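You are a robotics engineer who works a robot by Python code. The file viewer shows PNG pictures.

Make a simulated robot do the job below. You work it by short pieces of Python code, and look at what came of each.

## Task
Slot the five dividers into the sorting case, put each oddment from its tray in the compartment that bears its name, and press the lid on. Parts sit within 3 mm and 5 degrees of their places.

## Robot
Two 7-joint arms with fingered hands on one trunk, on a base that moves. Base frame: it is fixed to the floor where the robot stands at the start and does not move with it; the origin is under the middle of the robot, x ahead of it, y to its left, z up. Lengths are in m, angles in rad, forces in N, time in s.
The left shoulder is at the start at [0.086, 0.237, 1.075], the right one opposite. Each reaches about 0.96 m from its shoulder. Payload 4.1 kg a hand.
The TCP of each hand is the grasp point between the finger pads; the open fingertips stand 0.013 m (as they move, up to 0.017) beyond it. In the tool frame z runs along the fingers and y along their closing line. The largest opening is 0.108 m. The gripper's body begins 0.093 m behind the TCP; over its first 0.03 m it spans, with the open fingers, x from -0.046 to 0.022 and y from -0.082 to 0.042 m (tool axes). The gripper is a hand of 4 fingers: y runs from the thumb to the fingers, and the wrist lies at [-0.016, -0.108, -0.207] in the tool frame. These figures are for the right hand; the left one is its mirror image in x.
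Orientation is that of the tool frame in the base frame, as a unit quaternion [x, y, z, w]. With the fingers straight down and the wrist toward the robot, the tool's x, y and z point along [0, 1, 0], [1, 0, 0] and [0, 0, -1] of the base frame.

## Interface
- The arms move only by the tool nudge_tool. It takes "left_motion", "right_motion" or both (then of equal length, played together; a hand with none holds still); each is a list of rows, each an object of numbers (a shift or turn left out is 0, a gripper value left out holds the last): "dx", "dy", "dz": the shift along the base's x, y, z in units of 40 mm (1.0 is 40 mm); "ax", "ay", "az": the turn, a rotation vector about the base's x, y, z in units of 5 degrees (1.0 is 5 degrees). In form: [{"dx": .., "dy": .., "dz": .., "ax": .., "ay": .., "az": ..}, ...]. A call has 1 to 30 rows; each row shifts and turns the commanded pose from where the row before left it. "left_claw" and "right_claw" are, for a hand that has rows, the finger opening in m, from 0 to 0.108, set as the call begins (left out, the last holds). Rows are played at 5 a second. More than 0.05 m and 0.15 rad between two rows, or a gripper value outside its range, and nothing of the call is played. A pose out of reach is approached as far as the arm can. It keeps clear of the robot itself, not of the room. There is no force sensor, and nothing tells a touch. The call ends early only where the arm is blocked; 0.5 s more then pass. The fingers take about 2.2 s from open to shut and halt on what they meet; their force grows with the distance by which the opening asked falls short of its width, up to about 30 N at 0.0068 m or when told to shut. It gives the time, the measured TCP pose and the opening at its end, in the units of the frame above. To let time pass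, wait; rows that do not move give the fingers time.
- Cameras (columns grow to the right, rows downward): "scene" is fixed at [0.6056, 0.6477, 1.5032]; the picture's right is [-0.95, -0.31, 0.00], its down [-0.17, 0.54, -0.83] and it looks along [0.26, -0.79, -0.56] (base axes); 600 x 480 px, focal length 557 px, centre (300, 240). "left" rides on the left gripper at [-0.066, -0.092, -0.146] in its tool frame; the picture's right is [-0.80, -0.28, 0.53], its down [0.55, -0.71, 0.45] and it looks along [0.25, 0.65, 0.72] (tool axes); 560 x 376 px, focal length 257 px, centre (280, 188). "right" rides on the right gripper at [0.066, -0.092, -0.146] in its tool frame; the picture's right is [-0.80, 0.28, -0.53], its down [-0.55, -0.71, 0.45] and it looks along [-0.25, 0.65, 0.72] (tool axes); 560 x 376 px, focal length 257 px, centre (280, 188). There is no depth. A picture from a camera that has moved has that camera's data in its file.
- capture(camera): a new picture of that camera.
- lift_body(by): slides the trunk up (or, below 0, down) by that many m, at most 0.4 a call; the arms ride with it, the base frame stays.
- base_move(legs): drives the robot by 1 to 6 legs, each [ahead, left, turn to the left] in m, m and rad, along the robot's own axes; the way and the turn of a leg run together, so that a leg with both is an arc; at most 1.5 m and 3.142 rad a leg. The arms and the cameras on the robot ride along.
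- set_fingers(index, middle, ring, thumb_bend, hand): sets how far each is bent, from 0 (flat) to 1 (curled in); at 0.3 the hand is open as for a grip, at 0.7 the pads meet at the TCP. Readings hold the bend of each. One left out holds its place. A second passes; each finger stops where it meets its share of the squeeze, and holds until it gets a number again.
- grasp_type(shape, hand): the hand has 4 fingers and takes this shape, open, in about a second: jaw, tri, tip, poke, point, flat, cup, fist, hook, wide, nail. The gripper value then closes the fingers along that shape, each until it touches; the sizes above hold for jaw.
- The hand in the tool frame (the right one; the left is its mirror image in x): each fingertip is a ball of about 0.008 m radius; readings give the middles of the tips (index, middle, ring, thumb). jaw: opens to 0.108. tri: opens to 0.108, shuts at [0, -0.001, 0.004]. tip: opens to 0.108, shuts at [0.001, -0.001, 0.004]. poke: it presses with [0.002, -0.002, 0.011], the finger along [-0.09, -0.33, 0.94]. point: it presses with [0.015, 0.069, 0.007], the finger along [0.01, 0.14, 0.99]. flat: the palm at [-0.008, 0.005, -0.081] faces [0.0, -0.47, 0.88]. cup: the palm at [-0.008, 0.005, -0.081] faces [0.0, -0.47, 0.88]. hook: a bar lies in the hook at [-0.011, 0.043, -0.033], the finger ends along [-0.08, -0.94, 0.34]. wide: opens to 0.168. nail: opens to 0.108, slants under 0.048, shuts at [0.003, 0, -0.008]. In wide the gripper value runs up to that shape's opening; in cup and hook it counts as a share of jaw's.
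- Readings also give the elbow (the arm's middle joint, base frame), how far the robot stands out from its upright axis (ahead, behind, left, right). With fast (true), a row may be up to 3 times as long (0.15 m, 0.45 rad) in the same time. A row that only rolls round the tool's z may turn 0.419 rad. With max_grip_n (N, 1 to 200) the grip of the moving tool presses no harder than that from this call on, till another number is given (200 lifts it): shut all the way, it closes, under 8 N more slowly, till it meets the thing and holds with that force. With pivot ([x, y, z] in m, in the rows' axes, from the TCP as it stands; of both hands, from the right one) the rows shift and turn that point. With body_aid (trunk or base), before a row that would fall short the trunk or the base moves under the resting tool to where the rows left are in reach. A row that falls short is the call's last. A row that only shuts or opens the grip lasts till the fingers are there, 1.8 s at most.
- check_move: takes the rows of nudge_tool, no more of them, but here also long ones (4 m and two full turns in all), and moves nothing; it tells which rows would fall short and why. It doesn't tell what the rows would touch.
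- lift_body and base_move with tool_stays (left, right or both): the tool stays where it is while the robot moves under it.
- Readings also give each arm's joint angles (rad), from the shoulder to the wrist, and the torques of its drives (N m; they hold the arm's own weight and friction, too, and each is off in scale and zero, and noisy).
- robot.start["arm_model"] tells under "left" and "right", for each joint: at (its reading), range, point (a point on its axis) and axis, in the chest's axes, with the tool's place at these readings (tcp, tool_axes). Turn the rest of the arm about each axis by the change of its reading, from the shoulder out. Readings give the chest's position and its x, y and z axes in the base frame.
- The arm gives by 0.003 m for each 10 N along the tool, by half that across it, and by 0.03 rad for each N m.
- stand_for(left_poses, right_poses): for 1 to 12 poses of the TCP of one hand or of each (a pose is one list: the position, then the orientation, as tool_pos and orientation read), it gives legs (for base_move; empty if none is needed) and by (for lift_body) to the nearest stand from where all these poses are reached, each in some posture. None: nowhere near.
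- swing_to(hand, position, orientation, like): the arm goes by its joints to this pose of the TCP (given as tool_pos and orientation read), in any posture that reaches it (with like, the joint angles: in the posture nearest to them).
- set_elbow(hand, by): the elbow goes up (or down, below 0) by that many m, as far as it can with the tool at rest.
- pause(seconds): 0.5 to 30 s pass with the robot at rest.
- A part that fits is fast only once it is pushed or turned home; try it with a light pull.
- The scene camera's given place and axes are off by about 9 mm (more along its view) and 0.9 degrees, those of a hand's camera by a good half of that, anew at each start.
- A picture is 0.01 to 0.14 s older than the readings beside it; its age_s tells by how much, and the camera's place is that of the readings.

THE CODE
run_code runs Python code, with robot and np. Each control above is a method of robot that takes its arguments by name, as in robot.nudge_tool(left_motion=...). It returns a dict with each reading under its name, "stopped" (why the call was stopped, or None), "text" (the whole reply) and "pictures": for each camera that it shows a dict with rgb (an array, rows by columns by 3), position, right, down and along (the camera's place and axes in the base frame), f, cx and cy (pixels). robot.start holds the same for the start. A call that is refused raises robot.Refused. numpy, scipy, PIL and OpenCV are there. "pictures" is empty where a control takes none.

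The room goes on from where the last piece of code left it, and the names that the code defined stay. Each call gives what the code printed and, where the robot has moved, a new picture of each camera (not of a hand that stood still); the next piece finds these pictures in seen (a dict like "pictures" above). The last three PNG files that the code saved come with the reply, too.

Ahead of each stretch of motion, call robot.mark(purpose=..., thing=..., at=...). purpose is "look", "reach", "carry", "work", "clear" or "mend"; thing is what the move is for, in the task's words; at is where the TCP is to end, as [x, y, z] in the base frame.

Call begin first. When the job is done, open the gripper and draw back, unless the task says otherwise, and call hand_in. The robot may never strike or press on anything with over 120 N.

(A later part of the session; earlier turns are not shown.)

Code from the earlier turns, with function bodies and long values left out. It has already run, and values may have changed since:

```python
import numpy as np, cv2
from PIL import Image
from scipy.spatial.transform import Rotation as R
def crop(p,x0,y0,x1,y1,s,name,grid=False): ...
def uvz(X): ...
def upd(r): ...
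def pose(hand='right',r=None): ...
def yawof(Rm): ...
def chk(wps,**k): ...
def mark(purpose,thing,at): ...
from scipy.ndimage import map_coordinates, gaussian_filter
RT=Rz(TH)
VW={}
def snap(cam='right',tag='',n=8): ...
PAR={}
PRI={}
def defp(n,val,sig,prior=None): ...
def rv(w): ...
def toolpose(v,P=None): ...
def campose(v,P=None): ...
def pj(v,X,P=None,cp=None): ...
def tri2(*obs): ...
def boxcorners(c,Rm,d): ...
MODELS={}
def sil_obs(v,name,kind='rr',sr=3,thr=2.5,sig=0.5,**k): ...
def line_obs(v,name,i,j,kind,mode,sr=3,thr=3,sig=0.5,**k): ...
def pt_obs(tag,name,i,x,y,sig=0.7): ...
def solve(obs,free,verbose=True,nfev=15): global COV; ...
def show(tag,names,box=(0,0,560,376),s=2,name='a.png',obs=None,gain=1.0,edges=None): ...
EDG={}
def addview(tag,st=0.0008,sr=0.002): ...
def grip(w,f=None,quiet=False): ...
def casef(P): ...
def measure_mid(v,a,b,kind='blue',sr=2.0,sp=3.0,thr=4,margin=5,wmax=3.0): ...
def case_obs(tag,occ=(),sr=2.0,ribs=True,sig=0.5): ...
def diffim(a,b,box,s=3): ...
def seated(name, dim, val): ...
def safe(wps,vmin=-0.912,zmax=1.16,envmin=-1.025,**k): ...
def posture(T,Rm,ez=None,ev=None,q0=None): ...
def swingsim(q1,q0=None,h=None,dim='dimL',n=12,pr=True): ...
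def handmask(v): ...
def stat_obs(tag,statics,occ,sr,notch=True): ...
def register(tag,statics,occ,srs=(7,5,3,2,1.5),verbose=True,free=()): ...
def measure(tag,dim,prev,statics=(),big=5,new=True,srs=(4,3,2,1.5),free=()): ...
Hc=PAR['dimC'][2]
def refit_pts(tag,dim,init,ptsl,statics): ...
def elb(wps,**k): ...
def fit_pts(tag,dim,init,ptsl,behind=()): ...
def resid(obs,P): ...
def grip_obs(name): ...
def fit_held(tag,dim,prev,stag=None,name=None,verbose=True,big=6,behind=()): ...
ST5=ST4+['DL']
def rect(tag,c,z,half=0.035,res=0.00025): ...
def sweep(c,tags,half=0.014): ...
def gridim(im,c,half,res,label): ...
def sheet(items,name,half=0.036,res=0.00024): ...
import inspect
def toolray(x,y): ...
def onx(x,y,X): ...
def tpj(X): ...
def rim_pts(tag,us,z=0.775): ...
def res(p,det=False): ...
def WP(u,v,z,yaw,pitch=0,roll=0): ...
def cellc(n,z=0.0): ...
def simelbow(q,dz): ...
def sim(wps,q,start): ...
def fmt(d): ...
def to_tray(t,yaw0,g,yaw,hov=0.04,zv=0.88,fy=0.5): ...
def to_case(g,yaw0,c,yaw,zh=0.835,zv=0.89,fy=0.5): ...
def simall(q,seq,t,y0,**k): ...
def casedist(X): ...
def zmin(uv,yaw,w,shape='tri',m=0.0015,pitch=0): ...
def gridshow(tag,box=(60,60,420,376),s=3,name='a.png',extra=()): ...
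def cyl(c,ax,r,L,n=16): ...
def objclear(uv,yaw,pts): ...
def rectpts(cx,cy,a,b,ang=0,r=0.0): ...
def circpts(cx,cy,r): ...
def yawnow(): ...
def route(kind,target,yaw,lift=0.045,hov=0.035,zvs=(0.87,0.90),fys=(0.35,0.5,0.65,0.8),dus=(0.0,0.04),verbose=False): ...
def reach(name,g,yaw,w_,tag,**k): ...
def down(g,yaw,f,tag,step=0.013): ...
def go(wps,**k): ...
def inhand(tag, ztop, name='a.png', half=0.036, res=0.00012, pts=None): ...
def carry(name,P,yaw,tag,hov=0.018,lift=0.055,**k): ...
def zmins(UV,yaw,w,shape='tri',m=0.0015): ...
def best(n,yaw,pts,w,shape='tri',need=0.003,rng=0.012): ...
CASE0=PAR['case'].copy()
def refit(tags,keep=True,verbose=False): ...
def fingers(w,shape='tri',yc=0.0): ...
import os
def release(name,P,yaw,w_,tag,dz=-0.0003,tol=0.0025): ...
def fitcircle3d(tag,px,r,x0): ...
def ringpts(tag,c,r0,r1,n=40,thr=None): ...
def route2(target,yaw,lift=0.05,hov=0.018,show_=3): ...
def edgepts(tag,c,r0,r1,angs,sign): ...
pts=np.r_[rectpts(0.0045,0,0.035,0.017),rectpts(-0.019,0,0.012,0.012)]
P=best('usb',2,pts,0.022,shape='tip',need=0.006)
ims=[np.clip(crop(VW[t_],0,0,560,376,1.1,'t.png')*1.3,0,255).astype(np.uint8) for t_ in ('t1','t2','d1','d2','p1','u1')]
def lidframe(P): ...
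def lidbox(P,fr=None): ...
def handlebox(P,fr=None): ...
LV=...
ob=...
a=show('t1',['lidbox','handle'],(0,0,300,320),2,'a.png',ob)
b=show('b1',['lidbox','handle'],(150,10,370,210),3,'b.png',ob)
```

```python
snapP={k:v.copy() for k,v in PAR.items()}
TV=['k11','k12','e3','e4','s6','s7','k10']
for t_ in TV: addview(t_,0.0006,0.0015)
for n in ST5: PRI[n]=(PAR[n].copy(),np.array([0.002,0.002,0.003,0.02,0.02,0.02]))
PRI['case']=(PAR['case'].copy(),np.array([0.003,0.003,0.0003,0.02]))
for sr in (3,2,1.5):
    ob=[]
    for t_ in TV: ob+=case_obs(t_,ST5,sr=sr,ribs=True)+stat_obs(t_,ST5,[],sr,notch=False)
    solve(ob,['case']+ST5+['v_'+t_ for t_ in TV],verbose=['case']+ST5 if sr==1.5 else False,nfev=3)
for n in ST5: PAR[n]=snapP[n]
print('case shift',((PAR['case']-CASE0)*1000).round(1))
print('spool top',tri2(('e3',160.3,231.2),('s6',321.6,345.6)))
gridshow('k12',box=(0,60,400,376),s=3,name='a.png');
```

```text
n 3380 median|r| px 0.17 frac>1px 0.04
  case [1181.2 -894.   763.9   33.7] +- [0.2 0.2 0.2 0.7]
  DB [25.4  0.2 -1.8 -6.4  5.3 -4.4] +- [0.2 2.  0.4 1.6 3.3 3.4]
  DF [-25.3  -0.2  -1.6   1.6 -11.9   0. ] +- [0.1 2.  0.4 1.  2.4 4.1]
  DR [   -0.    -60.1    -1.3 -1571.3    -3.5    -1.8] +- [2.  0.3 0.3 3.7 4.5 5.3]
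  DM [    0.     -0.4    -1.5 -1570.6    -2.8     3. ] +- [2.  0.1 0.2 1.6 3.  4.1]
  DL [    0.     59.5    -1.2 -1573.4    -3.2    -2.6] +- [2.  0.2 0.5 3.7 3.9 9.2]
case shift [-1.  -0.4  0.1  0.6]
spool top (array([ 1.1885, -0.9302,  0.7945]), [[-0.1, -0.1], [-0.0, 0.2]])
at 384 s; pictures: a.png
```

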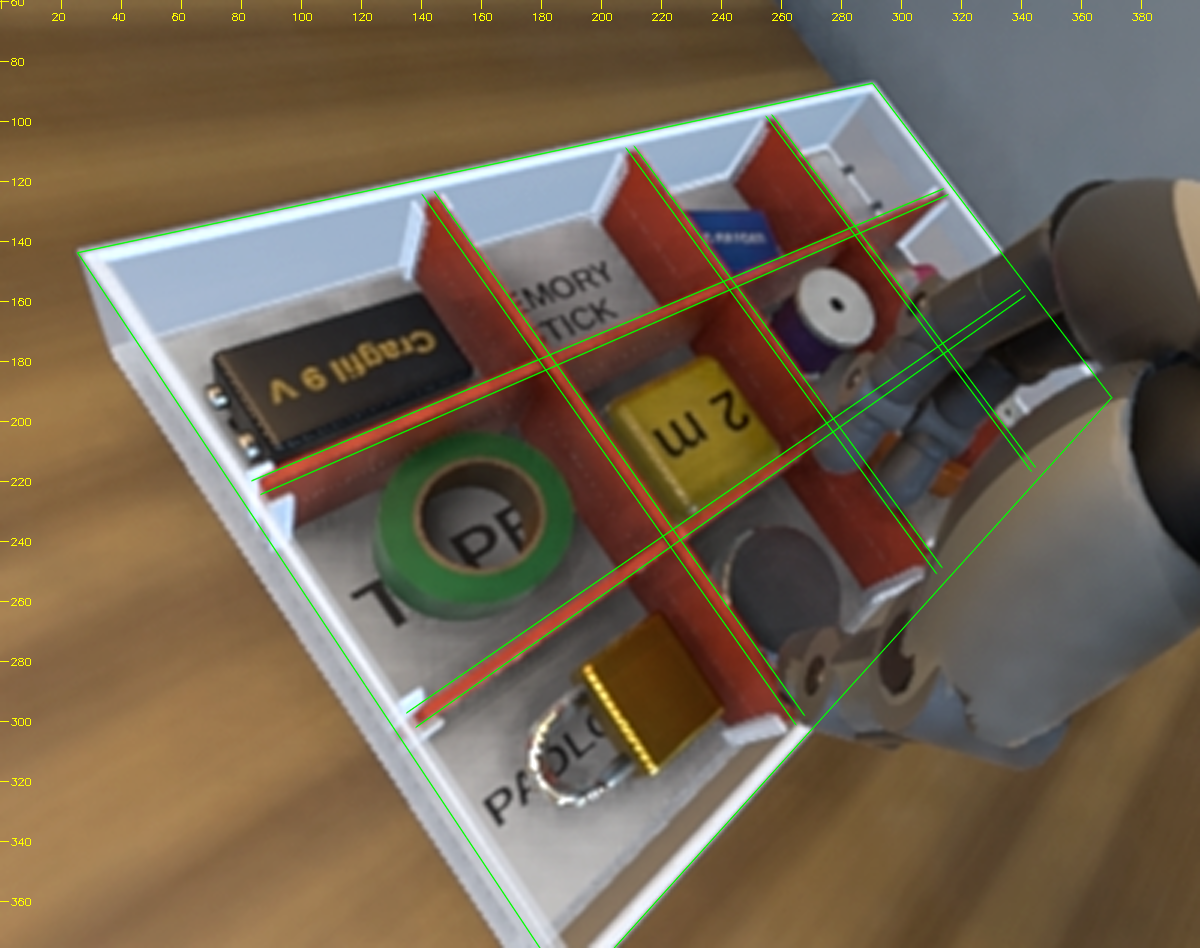

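```python
T,Rm=pose(); go([(T+[0,0,0.05],Rm)],step=0.02,quiet=True); snap('right','s8')
g=np.array([1.0204,-0.1528,0.7910]); mark('reach','lid',RT@g)
upd(robot.grasp_type(shape='tri',hand='right'))
if reach('lid',g,3.5,0.022,'L1',hov=0.032,lift=0.012):
    addview('L1',0.0005,0.0015); show('L1',['lidbox','handle'],(0,0,560,376),2,'a.png'); crop(VW['s8'],120,130,420,376,4,'b.png',grid=20)
```

```text
(0.87, 0.5, 0.0) n=22 E=[0.81, -0.49, 0.98] vmin=-0.905 zo=1.13 zmin=0.97 env=-0.98 mg=0.36 j=2 err=0.0
  sim elbow vmin -0.905 zmax 1.13 zmin 0.97 env -0.980 end [ 0.81 -0.49  0.98] [ 0.48 -0.04 -0.98  1.44 -0.25 -1.56  1.34] OK
22 every row is in reach
t 391.6 uvz [ 1.0199 -0.154   0.8228] yaw 3.33 tilt [-0.07 -0.09  0.  ] w 0.0213 q [0.496, -0.009, -1.019, 1.473, -0.223, -1.581, 1.37] elbow [ 0.82 -0.5   0.98] chest z 1.3097
  tips [[0.0085, 0.0179, 0.0043], [-0.0088, 0.0187, 0.0043], [-0.0266, -0.0077, -0.0597], [-0.0009, -0.0191, 0.0027]] bend [0.62, 0.62, 0.95, 0.63] tq [14.78, -4.67, 3.33, 7.38, -1.63, 0.15, -0.04]
  err mm [-0.5 -1.2 -0.2] deg [-0.09 -0.07 -0.17]
at 392 s; pictures: scene, right, a.png, b.png
```

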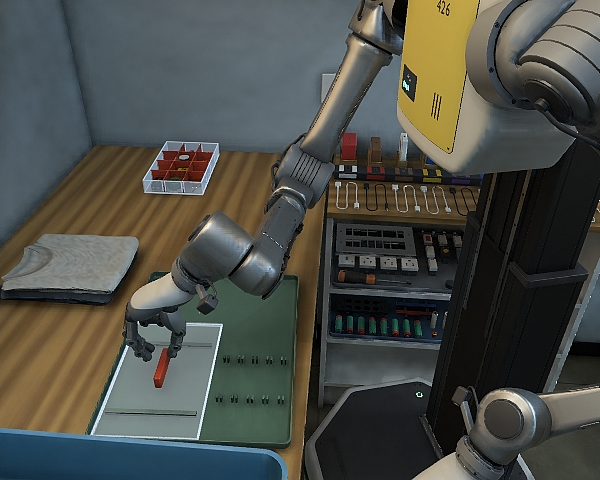

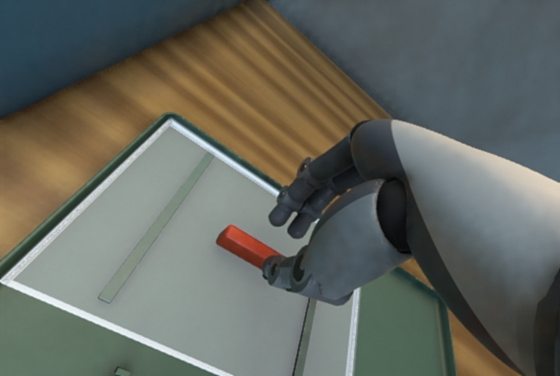

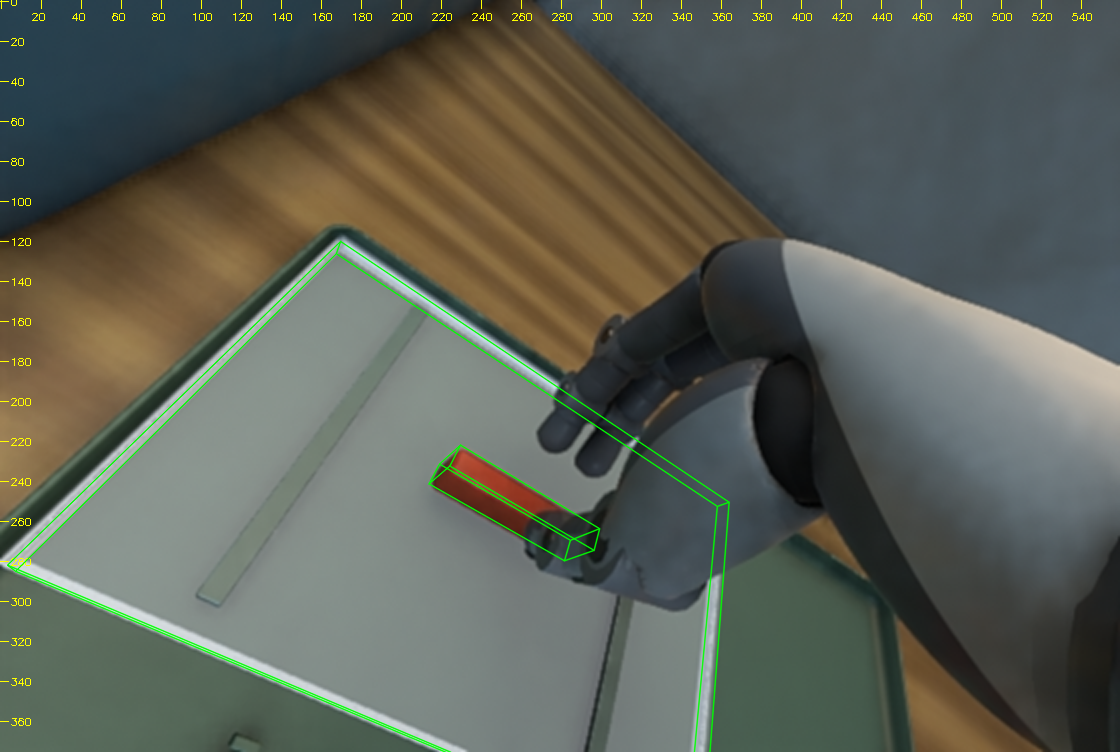

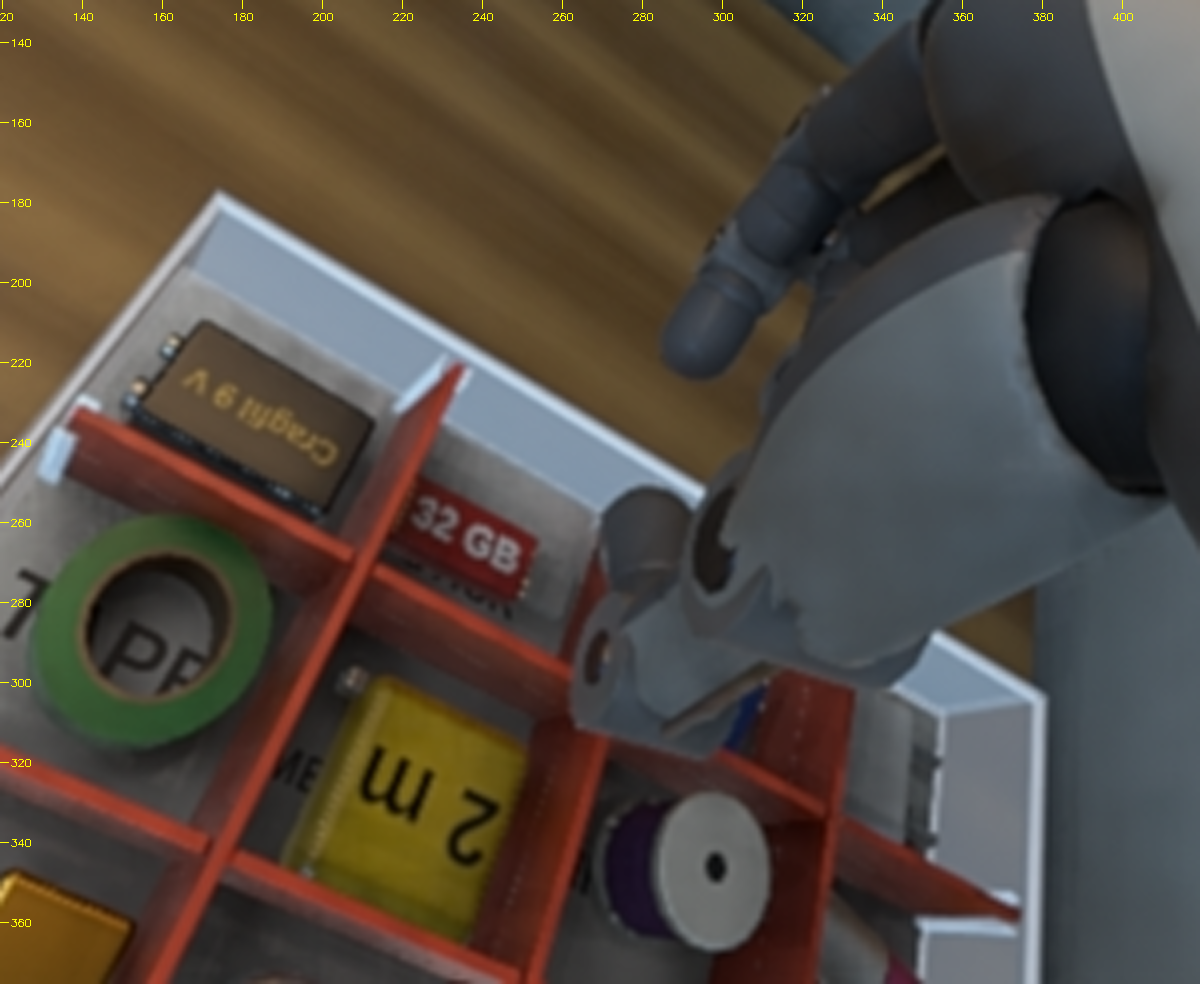

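```python
g=np.array([1.0205,-0.1528,0.7915])
go([WP(g[0],g[1],g[2]-0.0005,3.5)],step=0.012); snap('right','L2')
grip(0,10); snap('right','L3')
mark('carry','lid',RT@np.r_[PAR['case'][:2],0.82])
T,Rm=pose(); go([(T+[0,0,0.03],Rm)],step=0.01); snap('right','L4'); snap('scene','sL4')
a,b=[VW[t_]['rgb'].astype(np.float32).mean(2) for t_ in ('L3','L4')]
Image.fromarray(cv2.resize(np.clip(np.dstack([a,b,b])*1.3,0,255).astype(np.uint8),None,fx=2.2,fy=2.2,interpolation=cv2.INTER_CUBIC)).save('a.png')
crop(VW['sL4'],70,290,250,450,6,'b.png',grid=10);
```

```text
t 392.9 uvz [ 1.02   -0.1532  0.7916] yaw 3.49 tilt [-0.07 -0.09  0.  ] w 0.0213 q [0.489, -0.009, -1.049, 1.389, -0.225, -1.501, 1.417] elbow [ 0.81 -0.5   0.98] chest z 1.3098
  tips [[0.0085, 0.0179, 0.0043], [-0.0088, 0.0187, 0.0043], [-0.0266, -0.0077, -0.0597], [-0.0009, -0.0191, 0.0027]] bend [0.62, 0.62, 0.95, 0.63] tq [14.93, -5.08, 3.18, 7.33, -1.68, 0.07, -0.01]
  err mm [-0.5 -0.4  0.6] deg [-0.09 -0.07 -0.01]
t 394.4 uvz [ 1.02   -0.1533  0.7918] yaw 3.49 tilt [-0.07 -0.09  0.  ] w 0.0079 q [0.489, -0.009, -1.049, 1.389, -0.227, -1.501, 1.417] elbow [ 0.81 -0.5   0.98] chest z 1.3098
  tips [[0.0099, 0.0124, 0.0033], [-0.01, 0.0109, 0.0043], [-0.0274, -0.0068, -0.0644], [0.0006, -0.0121, 0.0036]] bend [0.68, 0.67, 0.98, 0.68] tq [15.66, -5.29, 3.28, 6.89, -1.61, -0.01, 0.04]
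t 396.1 uvz [ 1.0199 -0.152   0.8226] yaw 3.49 tilt [-0.07 -0.09  0.  ] w 0.0078 q [0.497, -0.01, -1.021, 1.468, -0.222, -1.578, 1.372] elbow [ 0.82 -0.5   0.98] chest z 1.3098
  tips [[0.0097, 0.0122, 0.0032], [-0.01, 0.0109, 0.0043], [-0.0274, -0.0041, -0.0712], [0.0006, -0.0121, 0.0036]] bend [0.67, 0.68, 1.0, 0.68] tq [16.48, -5.55, 3.48, 7.63, -1.76, 0.05, -0.01]
  err mm [-0.1  1.3  0.8] deg [0. 0. 0.]
at 396 s; pictures: scene, right, a.png, b.png
```

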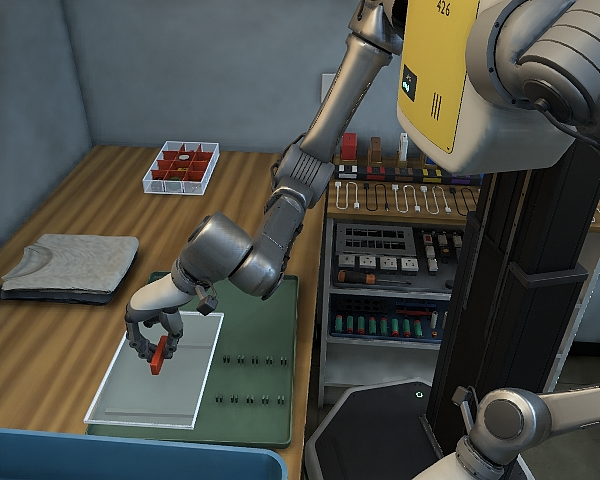

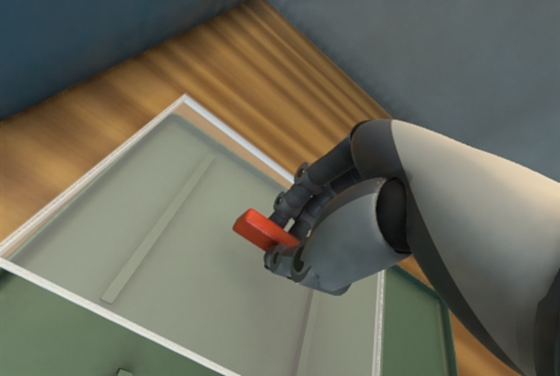

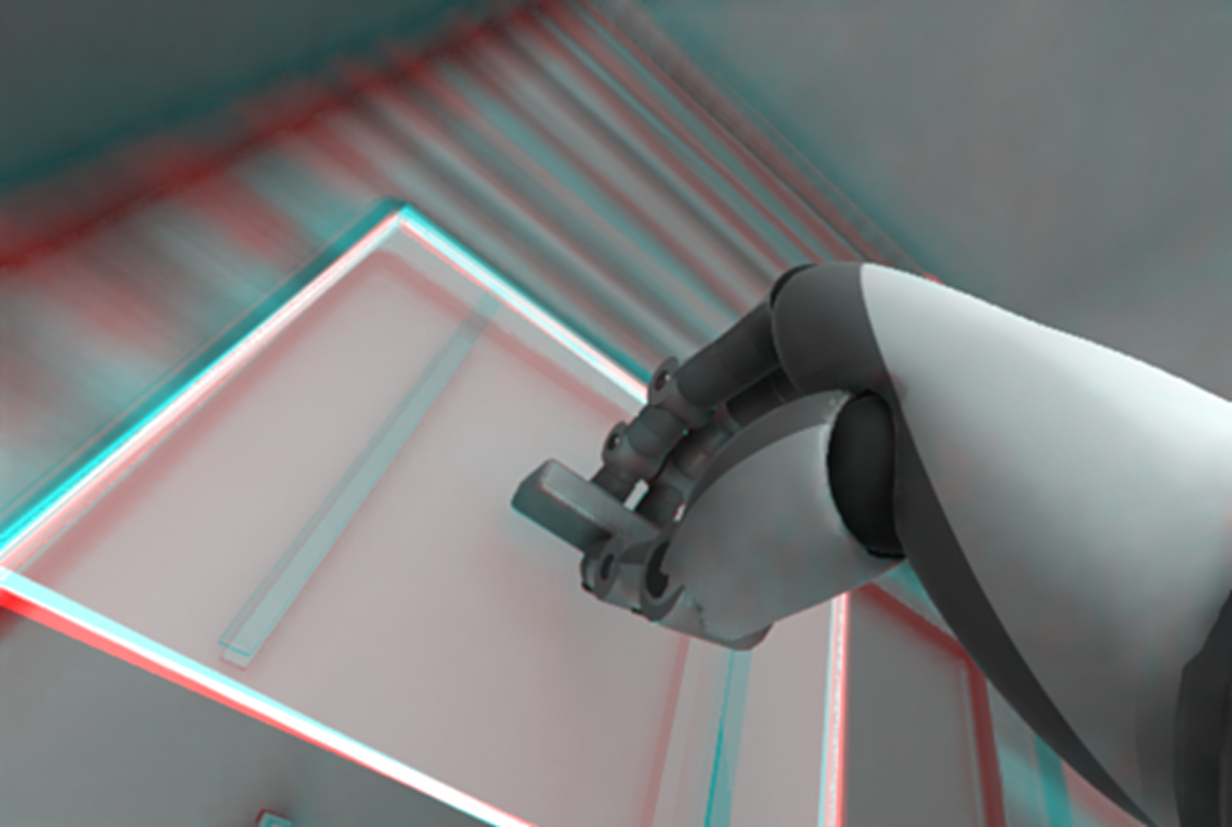

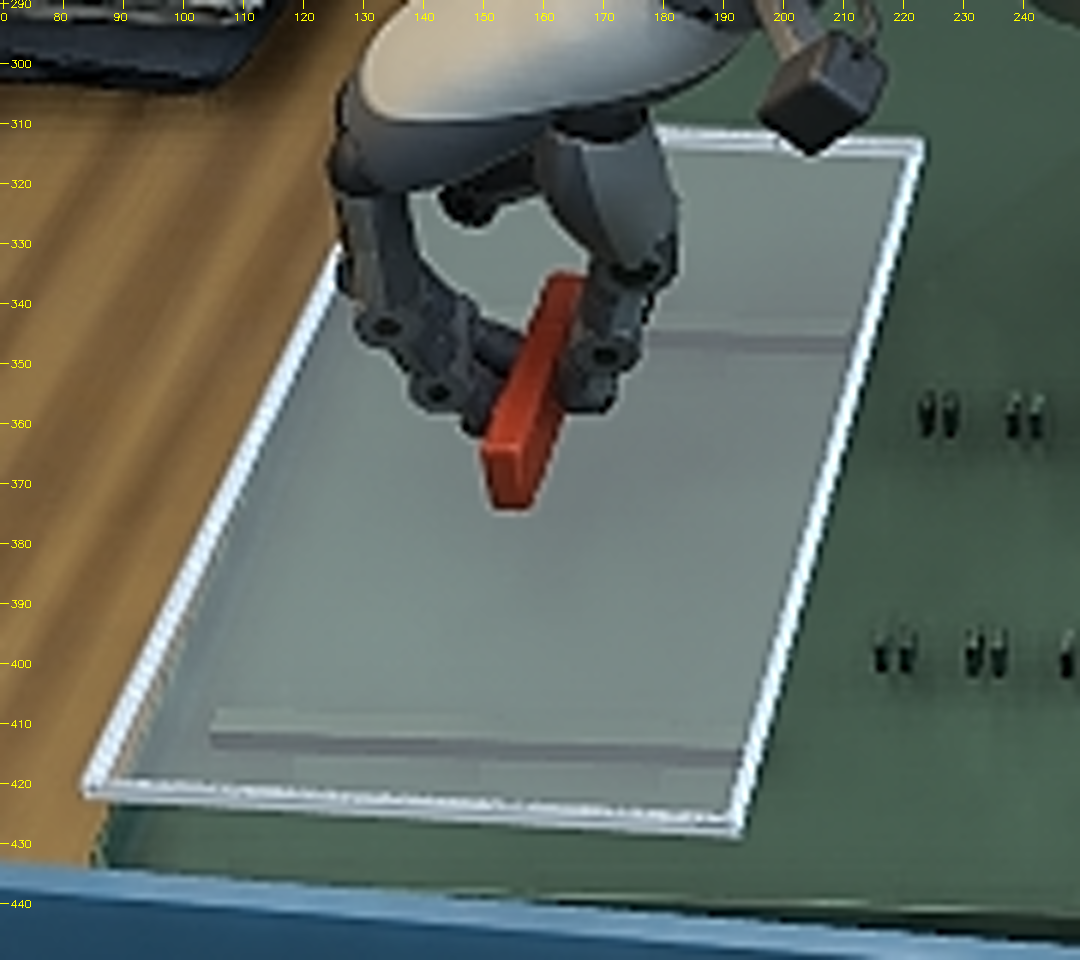

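```python
cs=[crop(VW['L4'],*b,8,'t.png',grid=10) for b in ((150,80,220,150),(0,215,70,285),(345,280,415,350),(130,305,200,375))]
Image.fromarray(np.vstack([np.hstack(cs[:2]),np.hstack(cs[2:])])).save('a.png'); os.remove('t.png')
# lid frame: origin = centre of the skirt's mid-line rectangle
defp('LM',[1.0204,-0.1528,0.771,0,0,0.0616],[0.003,0.003,0.004,0.0005,0.0005,0.02]); defp('LMd',[0.160,0.250],[0.005,0.005]); defp('LH',[0.0097,0.0683,0.0043,0.0267],[0.002,0.003,0.004,0.004]); defp('LHo',[0,0],[0.002,0.002])
def midrect(P,fr):
    c,Rm=fr; a,b=P['LMd']/2; return c+np.array([[-a,-b,0],[a,-b,0],[a,b,0],[-a,b,0]])@Rm.T
def hbox(P,fr):
    c,Rm=fr; h=P['LH']; return boxcorners(c+Rm@np.array([P['LHo'][0],P['LHo'][1],(h[2]+h[3])/2]),Rm,[h[0],h[1],h[3]-h[2]])
def fr_of(key): return lambda P:(P[key][:3],rv(P[key][3:]))
def deflid(key):
    MODELS[key+'m']=lambda P:midrect(P,fr_of(key)(P)); MODELS[key+'h']=lambda P:hbox(P,fr_of(key)(P)); EDG[key+'m']=[(0,1),(1,2),(2,3),(3,0)]
deflid('LM')
def band_pts(v,a,b,n3,sr,sp=4.0):
    # mid-points of the bright band along the 3D segment a-b; expected width from a 3 x 8 mm section
    s=np.linspace(0.04,0.96,70); X=a+s[:,None]*(b-a); c,Rc=campose(v); X=X[((X-c)@Rc)[:,2]>0.03]
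    if len(X)<2: return np.zeros((0,2)),np.zeros(0)
    uv=pj(v,X); d=uv[-1]-uv[0]; d/=np.linalg.norm(d); n=np.array([d[1],-d[0]]); H,Wd=v['rgb'].shape[:2]
    hw=np.maximum(*[np.abs((pj(v,X+0.0015*k*n3[0]+0.004*n3[1])-uv)@n) for k in(-1,1)])
    C=v['rgb'].astype(np.float32)[...,2]; hm=handmask(v); hm=cv2.dilate(hm,np.ones((9,9),np.uint8)) if hm is not None else None; out=[];ws=[]; last=None
    for p,h in zip(uv,hw):
        e=h+sr+3
        if not(e<p[0]<Wd-1-e and e<p[1]<H-1-e) or (hm is not None and hm[int(p[1]),int(p[0])]): continue
        if last is not None and np.linalg.norm(p-last)<sp: continue
        last=p; ss=np.arange(-e,e+0.01,0.25); pr=0
        for o in(-1.5,-0.5,0.5,1.5): Q=p+ss[:,None]*n+o*d; pr=pr+map_coordinates(C,[Q[:,1],Q[:,0]],order=1)/4
        g=np.gradient(gaussian_filter(pr,1.5),0.25)
        i1=np.where(np.abs(ss+h)<=sr)[0]; i2=np.where(np.abs(ss-h)<=sr)[0]; k1=i1[g[i1].argmax()]; k2=i2[g[i2].argmin()]
        if g[k1]<8 or g[k2]>-8 or k1 in(i1[0],i1[-1]) or k2 in(i2[0],i2[-1]) or k2<=k1: continue
        sub=lambda y,k: ss[k]+0.25*0.5*(y[k-1]-y[k+1])/(y[k-1]-2*y[k]+y[k+1]-1e-9)
        a1,a2=sub(g,k1),sub(-g,k2); out.append(p+0.5*(a1+a2)*n); ws.append((a2-a1)/(2*h))
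    return np.array(out).reshape(-1,2),np.array(ws)
def lid_obs(tag,key,sr,sides=(0,1,2,3),handle=True,info=None):
    v=VW[tag]; X=MODELS[key+'m'](PAR); Rm=rv(PAR[key][3:]); ob=[]
    for i in sides:
        j=(i+1)%4; p,w_=band_pts(v,X[i],X[j],(Rm[:,1 if i%2==0 else 0],Rm[:,2]),sr)
        if len(p)>2:
            ob.append(('line',tag,key+'m',i,j,p,0.5*max(1,np.sqrt(len(p)/8))))
            if info is not None: info.append((tag,i,len(p),round(float(np.median(w_)),2)))
    if handle: ob+=sil_obs(v,key+'h',kind='red',thr=5,sr=sr+0.5,margin=4)
    return ob
LV2=LV+['L1','L2']; addview('L2',0.0005,0.0015)
for sr in (4,2.5,2):
    ob=[];info=[]
    for t_ in LV2: ob+=lid_obs(t_,'LM',sr,info=info)
    solve(ob,['LM','LMd','LH','LHo']+['v_'+t_ for t_ in LV2],verbose=['LM','LMd','LH','LHo'] if sr==2 else False,nfev=3)
print([x for x in info if x[0] in('L1','L2','t2','b2','u2')])
show('L2',['LMm','LMh'],(0,60,420,376),3,'b.png',ob);
```

```text
n 2122 median|r| px 0.06 frac>1px 0.00
  LM [1019.7 -153.3  769.3    0.     0.    60.6] +- [0.2 0.2 0.2 0.4 0.5 0.6]
  LMd [160.3 250.5] +- [0.2 0.2]
  LH [10.2 68.1  6.8 28.6] +- [0.1 0.2 0.1 0.1]
  LHo [-0.1  0.1] +- [0.1 0.1]
[('t2', 0, 35, 0.99), ('t2', 1, 36, 0.74), ('t2', 3, 14, 0.85), ('b2', 0, 24, 0.72), ('b2', 1, 10, 0.87), ('b2', 2, 21, 0.88), ('b2', 3, 24, 0.85), ('u2', 1, 26, 0.76), ('u2', 3, 29, 0.72), ('L1', 0, 11, 0.74), ('L1', 1, 16, 0.8), ('L1', 2, 40, 0.89), ('L1', 3, 35, 0.92), ('L2', 0, 13, 0.71), ('L2', 1, 18, 0.75), ('L2', 2, 41, 0.85), ('L2', 3, 32, 0.91)]
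at 396 s; pictures: a.png, b.png
```

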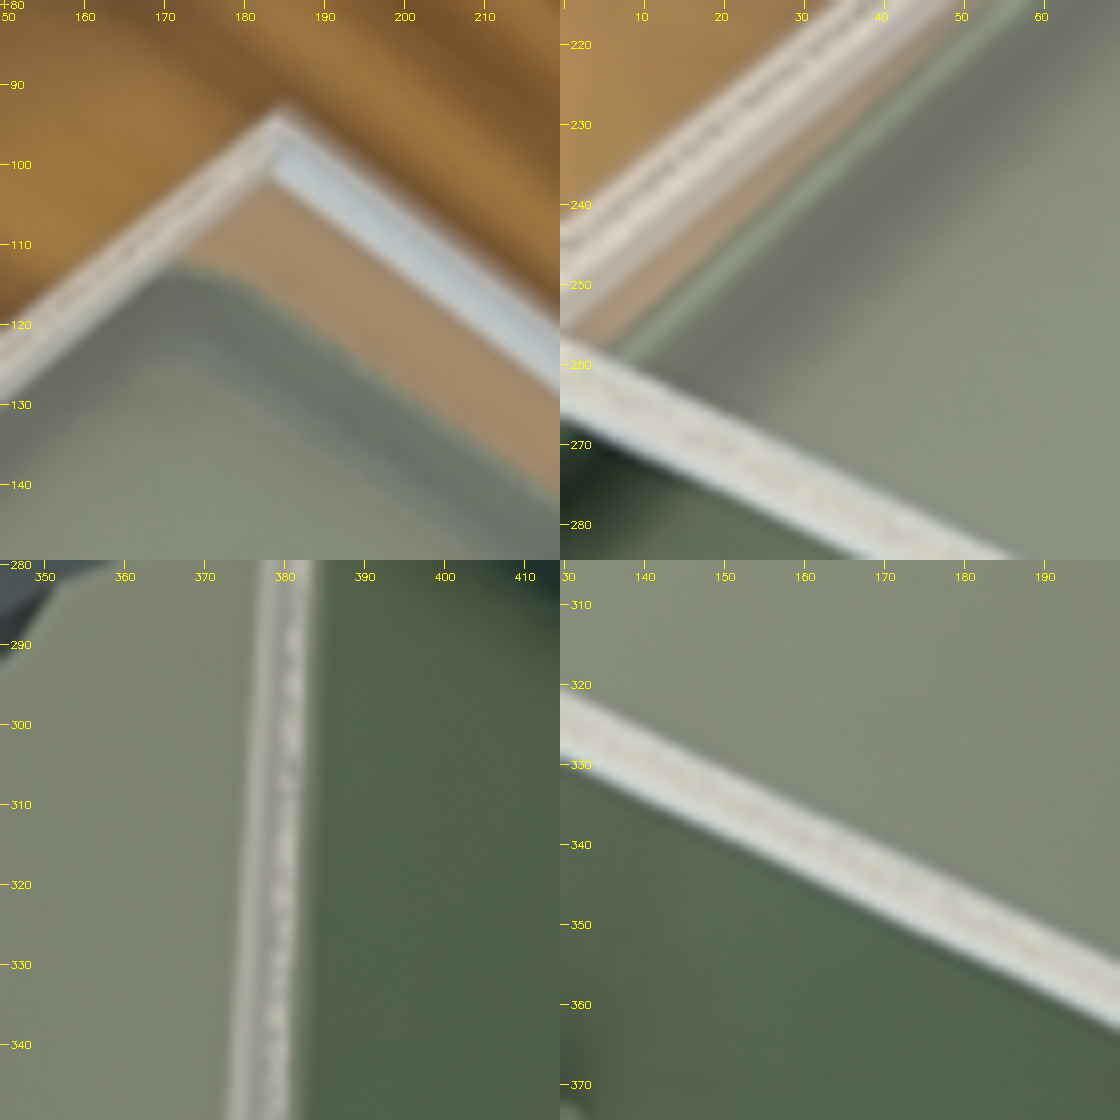

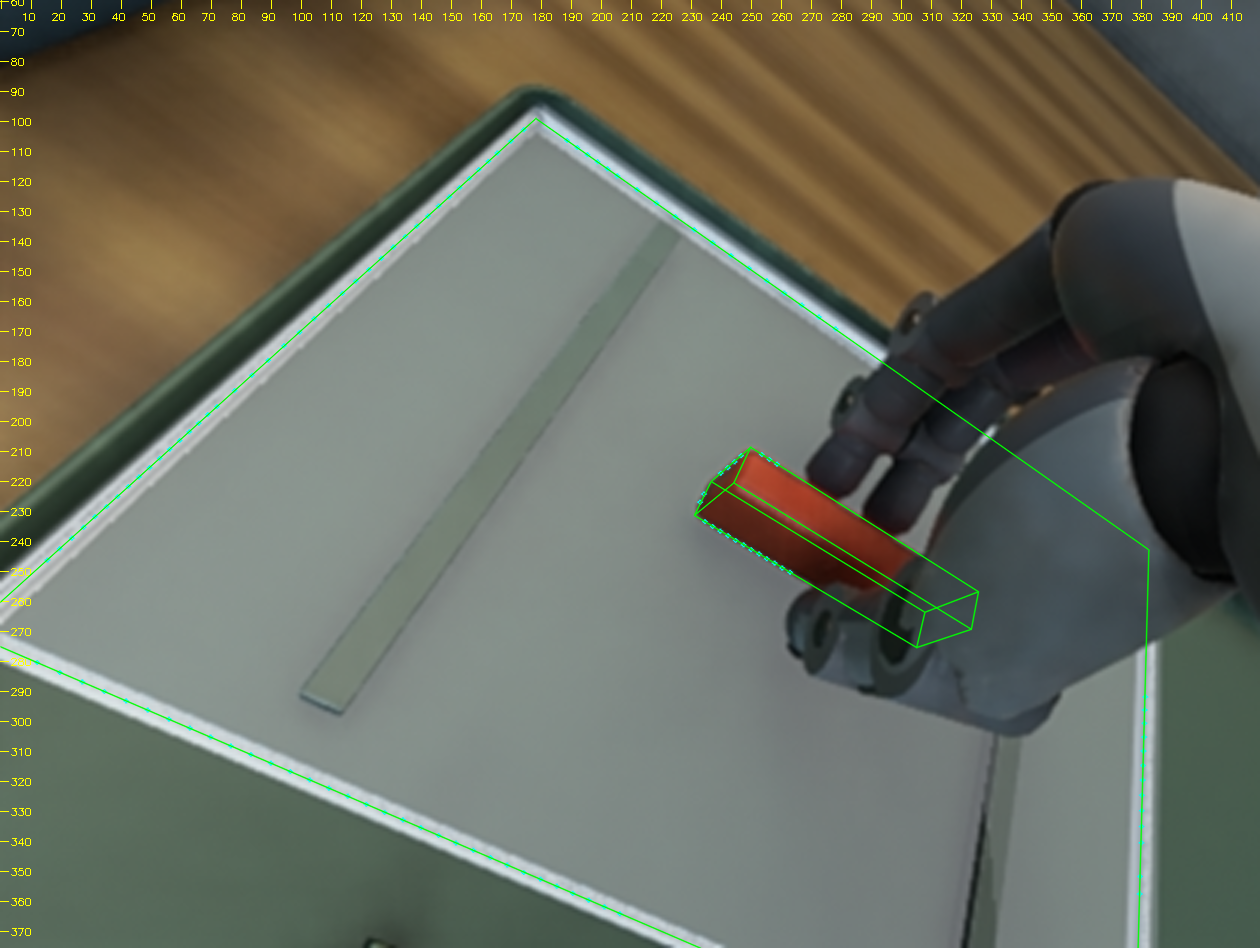

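```python
def lidfit(tag,h0,srs=(7,4,2.5,2),verbose=True,extra=(),sides=(0,1,2,3)):
    # h0: guess of lid pose in tool frame (t,R). Tool pose of the view is held; returns lid pose in tool frame
    v=VW[tag]; T,Rm=toolpose(v); key='LP'+tag
    defp(key,np.r_[T+Rm@h0[0],R.from_matrix(Rm@h0[1]).as_rotvec()],[0.005]*3+[0.08]*3); deflid(key)
    for sr in srs:
        ob=lid_obs(tag,key,sr,sides=sides)
        for e in extra: ob+=lid_obs(e,key,min(sr,3))
        solve(ob,[key],verbose=verbose and sr==srs[-1],nfev=4)
    c,Rl=fr_of(key)(PAR); h=(Rm.T@(c-T),Rm.T@Rl)
    print('  in hand mm',(h[0]*1000).round(1),'rot(lid axes) deg',np.degrees(R.from_matrix(HL0[1].T@h[1]).as_rotvec()).round(2)); return h,ob
T_,R_=toolpose(VW['L2']); c_,Rl_=fr_of('LM')(PAR); HL0=(R_.T@(c_-T_),R_.T@Rl_); print(HL0[0]*1000)
h3,_=lidfit('L3',HL0); h4,ob=lidfit('L4',h3)
show('L4',['LPL4m','LPL4h'],(0,60,420,376),3,'b.png',ob)
def lidtool(h,c,Rl): Rm=Rl@h[1].T; return (RT@(np.asarray(c)-Rm@h[0]),RT@Rm)
def lidtarget(dz):  # lid frame when seated + dz
    c,Rc=casef(PAR); return c+[0,0,Hc-0.0037+dz],Rc
tg=lidtool(h4,*lidtarget(0.025)); print(uvz(tg[0]),yawof(tg[1]))
t=uvz(pose()[0])
for um,zm in ((1.08,0.86),(1.12,0.86),(1.08,0.90),(1.12,0.93),(1.08,0.94)):
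    w=[(RT@np.array([t[0]+0.005,t[1]-0.02,0.85]),tg[1]),(RT@np.array([um,-0.56,zm]),tg[1]),(tg[0]+[0,0,0.025],tg[1]),tg]; print(um,zm,fmt(sim(w,None,pose())[1]))
```

```text
[-0.2089 -0.5087 22.1294]
n 132 median|r| px 0.04 frac>1px 0.00
  LPL3 [1019.7 -153.2  769.4   -0.4   -2.6   51.4] +- [0.1 0.1 0.1 1.7 2.8 1.4]
  in hand mm [ 0.2  0.2 22.4] rot(lid axes) deg [-0.01 -0.12 -0.55]
n 130 median|r| px 0.04 frac>1px 0.00
  LPL4 [1019.7 -152.2  800.    12.6    2.1   26.2] +- [0.1 0.1 0.1 1.7 2.7 1.4]
  in hand mm [ 0.4 -0.2 22.5] rot(lid axes) deg [ 0.72  0.15 -2.  ]
[ 1.1813 -0.894   0.845 ] 3.894085434320935
1.08 0.86 n=23 E=[0.76, -0.94, 1.18] vmin=-0.946 zo=1.19 zmin=0.97 env=-1.021 mg=0.35 j=6 err=0.0
1.12 0.86 n=22 E=[0.75, -0.94, 1.17] vmin=-0.944 zo=1.19 zmin=0.97 env=-1.017 mg=0.36 j=6 err=0.0
1.08 0.9 n=23 E=[0.75, -0.93, 1.16] vmin=-0.94 zo=1.17 zmin=0.97 env=-1.015 mg=0.29 j=4 err=0.0
1.12 0.93 n=23 E=[0.74, -0.92, 1.13] vmin=-0.93 zo=1.14 zmin=0.97 env=-1.005 mg=0.33 j=6 err=0.0
1.08 0.94 n=23 E=[0.74, -0.92, 1.13] vmin=-0.93 zo=1.14 zmin=0.97 env=-1.005 mg=0.22 j=4 err=0.0
at 396 s; pictures: b.png
```

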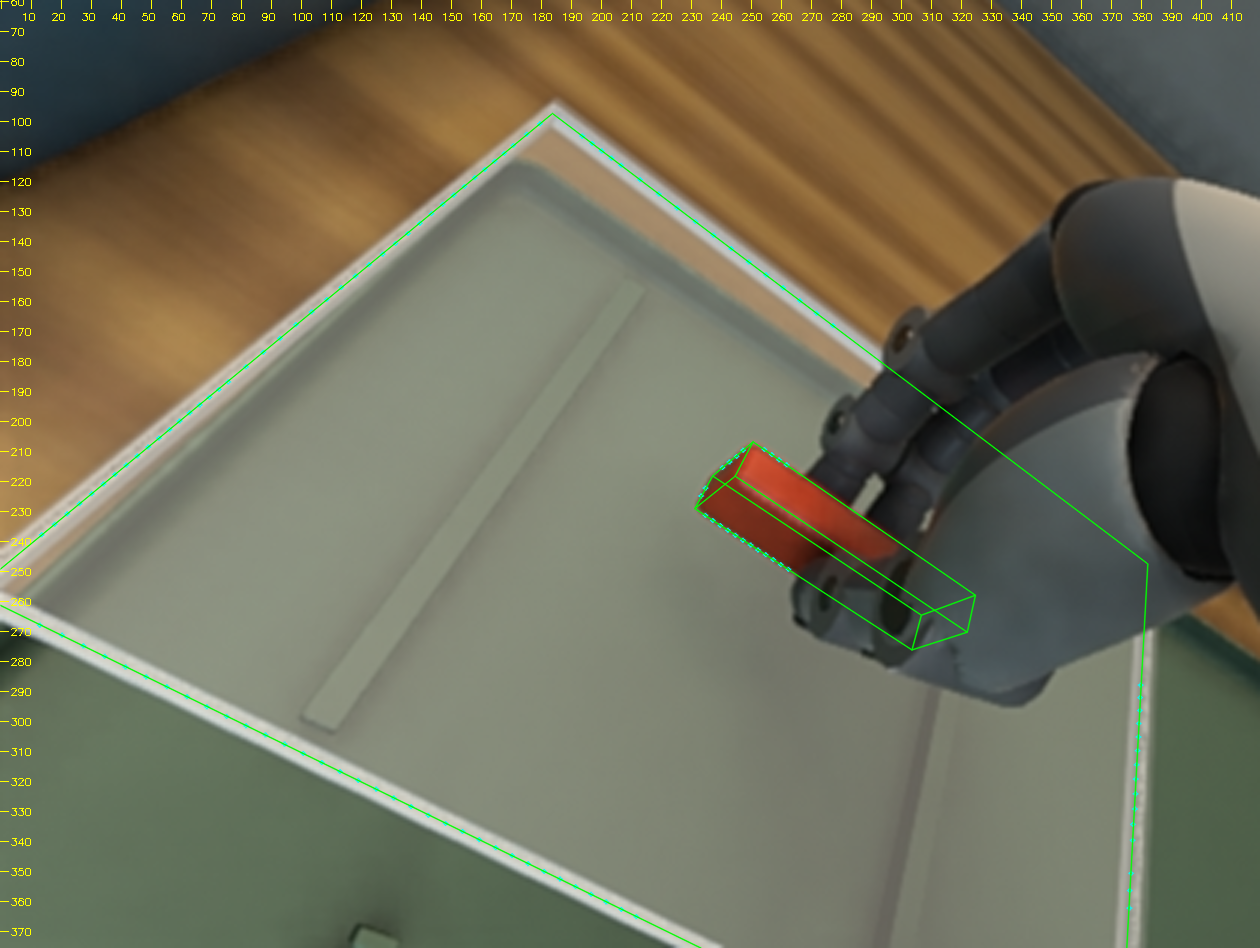

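```python
for um,vm,zm in ((1.15,-0.52,0.98),(1.13,-0.55,0.97),(1.10,-0.55,0.97),(1.15,-0.6,1.0),(1.13,-0.45,0.98),(1.18,-0.55,1.02),(1.12,-0.65,0.97)):
    w=[(RT@np.array([t[0]+0.01,t[1]-0.03,0.86]),tg[1]),(RT@np.array([um,vm,zm]),tg[1]),(tg[0]+[0,0,0.025],tg[1]),tg]; print(um,vm,zm,fmt(sim(w,None,pose())[1]))
w=[(RT@np.array([t[0]+0.005,t[1]-0.03,0.852]),tg[1]),(RT@np.array([1.10,-0.58,0.865]),tg[1])]; q,d=sim(w,None,pose()); print(fmt(d))
for dz in (-0.08,-0.10,-0.12): print(dz,fmt(sim([(tg[0]+RT@np.array([-0.005,0.03,0.018]),tg[1]),tg],simelbow(q,dz),w[-1])[1]))
```

```text
1.15 -0.52 0.98 n=24 E=[0.73, -0.9, 1.1] vmin=-0.912 zo=1.11 zmin=0.98 env=-0.986 mg=0.28 j=6 err=0.0
1.13 -0.55 0.97 n=23 E=[0.74, -0.91, 1.11] vmin=-0.916 zo=1.12 zmin=0.98 env=-0.991 mg=0.28 j=6 err=0.0
1.1 -0.55 0.97 n=23 E=[0.74, -0.91, 1.11] vmin=-0.917 zo=1.12 zmin=0.97 env=-0.992 mg=0.23 j=4 err=0.0
1.15 -0.6 1.0 n=24 E=[0.73, -0.9, 1.09] vmin=-0.905 zo=1.1 zmin=0.98 env=-0.986 mg=0.27 j=6 err=0.0
1.13 -0.45 0.98 n=24 E=[0.73, -0.9, 1.1] vmin=-0.911 zo=1.11 zmin=0.98 env=-0.986 mg=0.24 j=6 err=0.0
1.18 -0.55 1.02 n=24 E=[0.73, -0.89, 1.08] vmin=-0.898 zo=1.09 zmin=0.98 env=-0.986 mg=0.26 j=6 err=0.0
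1.12 -0.65 0.97 n=23 E=[0.74, -0.91, 1.11] vmin=-0.919 zo=1.12 zmin=0.97 env=-0.994 mg=0.25 j=4 err=0.0
n=14 E=[0.76, -0.85, 1.04] vmin=-0.847 zo=0 zmin=0.97 env=-0.914 mg=0.35 j=6 err=0.0
-0.08 n=11 E=[0.73, -0.88, 1.07] vmin=-0.878 zo=1.07 zmin=0.97 env=-0.986 mg=0.43 j=4 err=0.0
-0.1 n=11 E=[0.74, -0.84, 1.03] vmin=-0.845 zo=0 zmin=0.95 env=-0.987 mg=0.44 j=4 err=0.0
-0.12 n=11 E=[0.77, -0.78, 1.0] vmin=-0.777 zo=0 zmin=0.93 env=-0.986 mg=0.44 j=2 err=0.0
at 396 s; pictures: none, as the robot has not moved
```

```python
w2=[(tg[0]+RT@np.array([-0.005,0.03,0.018]),tg[1]),tg]
if safe(w) and chk(w):
    go(w,step=0.035); snap('right','L5'); h5,_=lidfit('L5',h4,verbose=False)
    upd(robot.set_elbow(hand='right',by=-0.08))
    tg=lidtool(h5,*lidtarget(0.025)); w2=[(tg[0]+RT@np.array([-0.005,0.03,0.016]),tg[1]),tg]
    if safe(w2) and chk(w2):
        go(w2,step=0.035); snap('right','L6'); snap('scene','sL6'); crop(VW['L6'],0,60,420,376,3,'a.png',grid=20); crop(VW['sL6'],125,110,245,205,9,'b.png',grid=10)
```

```text
sim elbow vmin -0.847 zmax 1.04 zmin 0.97 env -0.922 end [ 0.76 -0.85  1.04] [ 0.04  0.84 -0.53  2.11  0.17 -1.28  1.04] OK
14 every row is in reach
t 400.4 uvz [ 1.0984 -0.5808  0.8641] yaw 4.07 tilt [-0.01 -0.99  0.  ] w 0.0073 q [0.037, 0.841, -0.529, 2.121, 0.162, -1.286, 1.045] elbow [ 0.76 -0.85  1.04] chest z 1.3088
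  tips [[0.0097, 0.0122, 0.0032], [-0.0098, 0.0106, 0.0038], [-0.0274, -0.0041, -0.0712], [-0.0002, -0.0132, 0.0023]] bend [0.68, 0.68, 1.0, 0.68] tq [9.38, 11.93, 7.54, 6.63, -1.86, 0.36, 0.05]
  err mm [-1.6 -0.8 -0.9] deg [-0.19  0.13  0.17]
  in hand mm [-0.3 -0.5 28.9] rot(lid axes) deg [-0.89  0.16 -3.8 ]
  sim elbow vmin -0.891 zmax 1.08 zmin 0.97 env -0.996 end [ 0.73 -0.89  1.08] [-0.08  0.92  0.11  1.52  0.88 -0.91  0.09] OK
11 every row is in reach
t 405.2 uvz [ 1.183  -0.8944  0.8513] yaw 5.88 tilt [-0.3   0.77 -0.  ] w 0.0078 q [-0.093, 0.915, 0.124, 1.541, 0.878, -0.911, 0.087] elbow [ 0.73 -0.89  1.08] chest z 1.3099
  tips [[0.0101, 0.0113, 0.0038], [-0.0092, 0.0102, 0.004], [-0.0274, -0.0041, -0.0712], [-0.0002, -0.0132, 0.0023]] bend [0.68, 0.69, 1.0, 0.67] tq [8.06, 20.78, 9.2, 5.33, -1.1, 0.8, 0.0]
  err mm [ 1.4 -0.3 -0. ] deg [-0.02 -0.09  0.19]
at 405 s; pictures: scene, right, a.png, b.png
```

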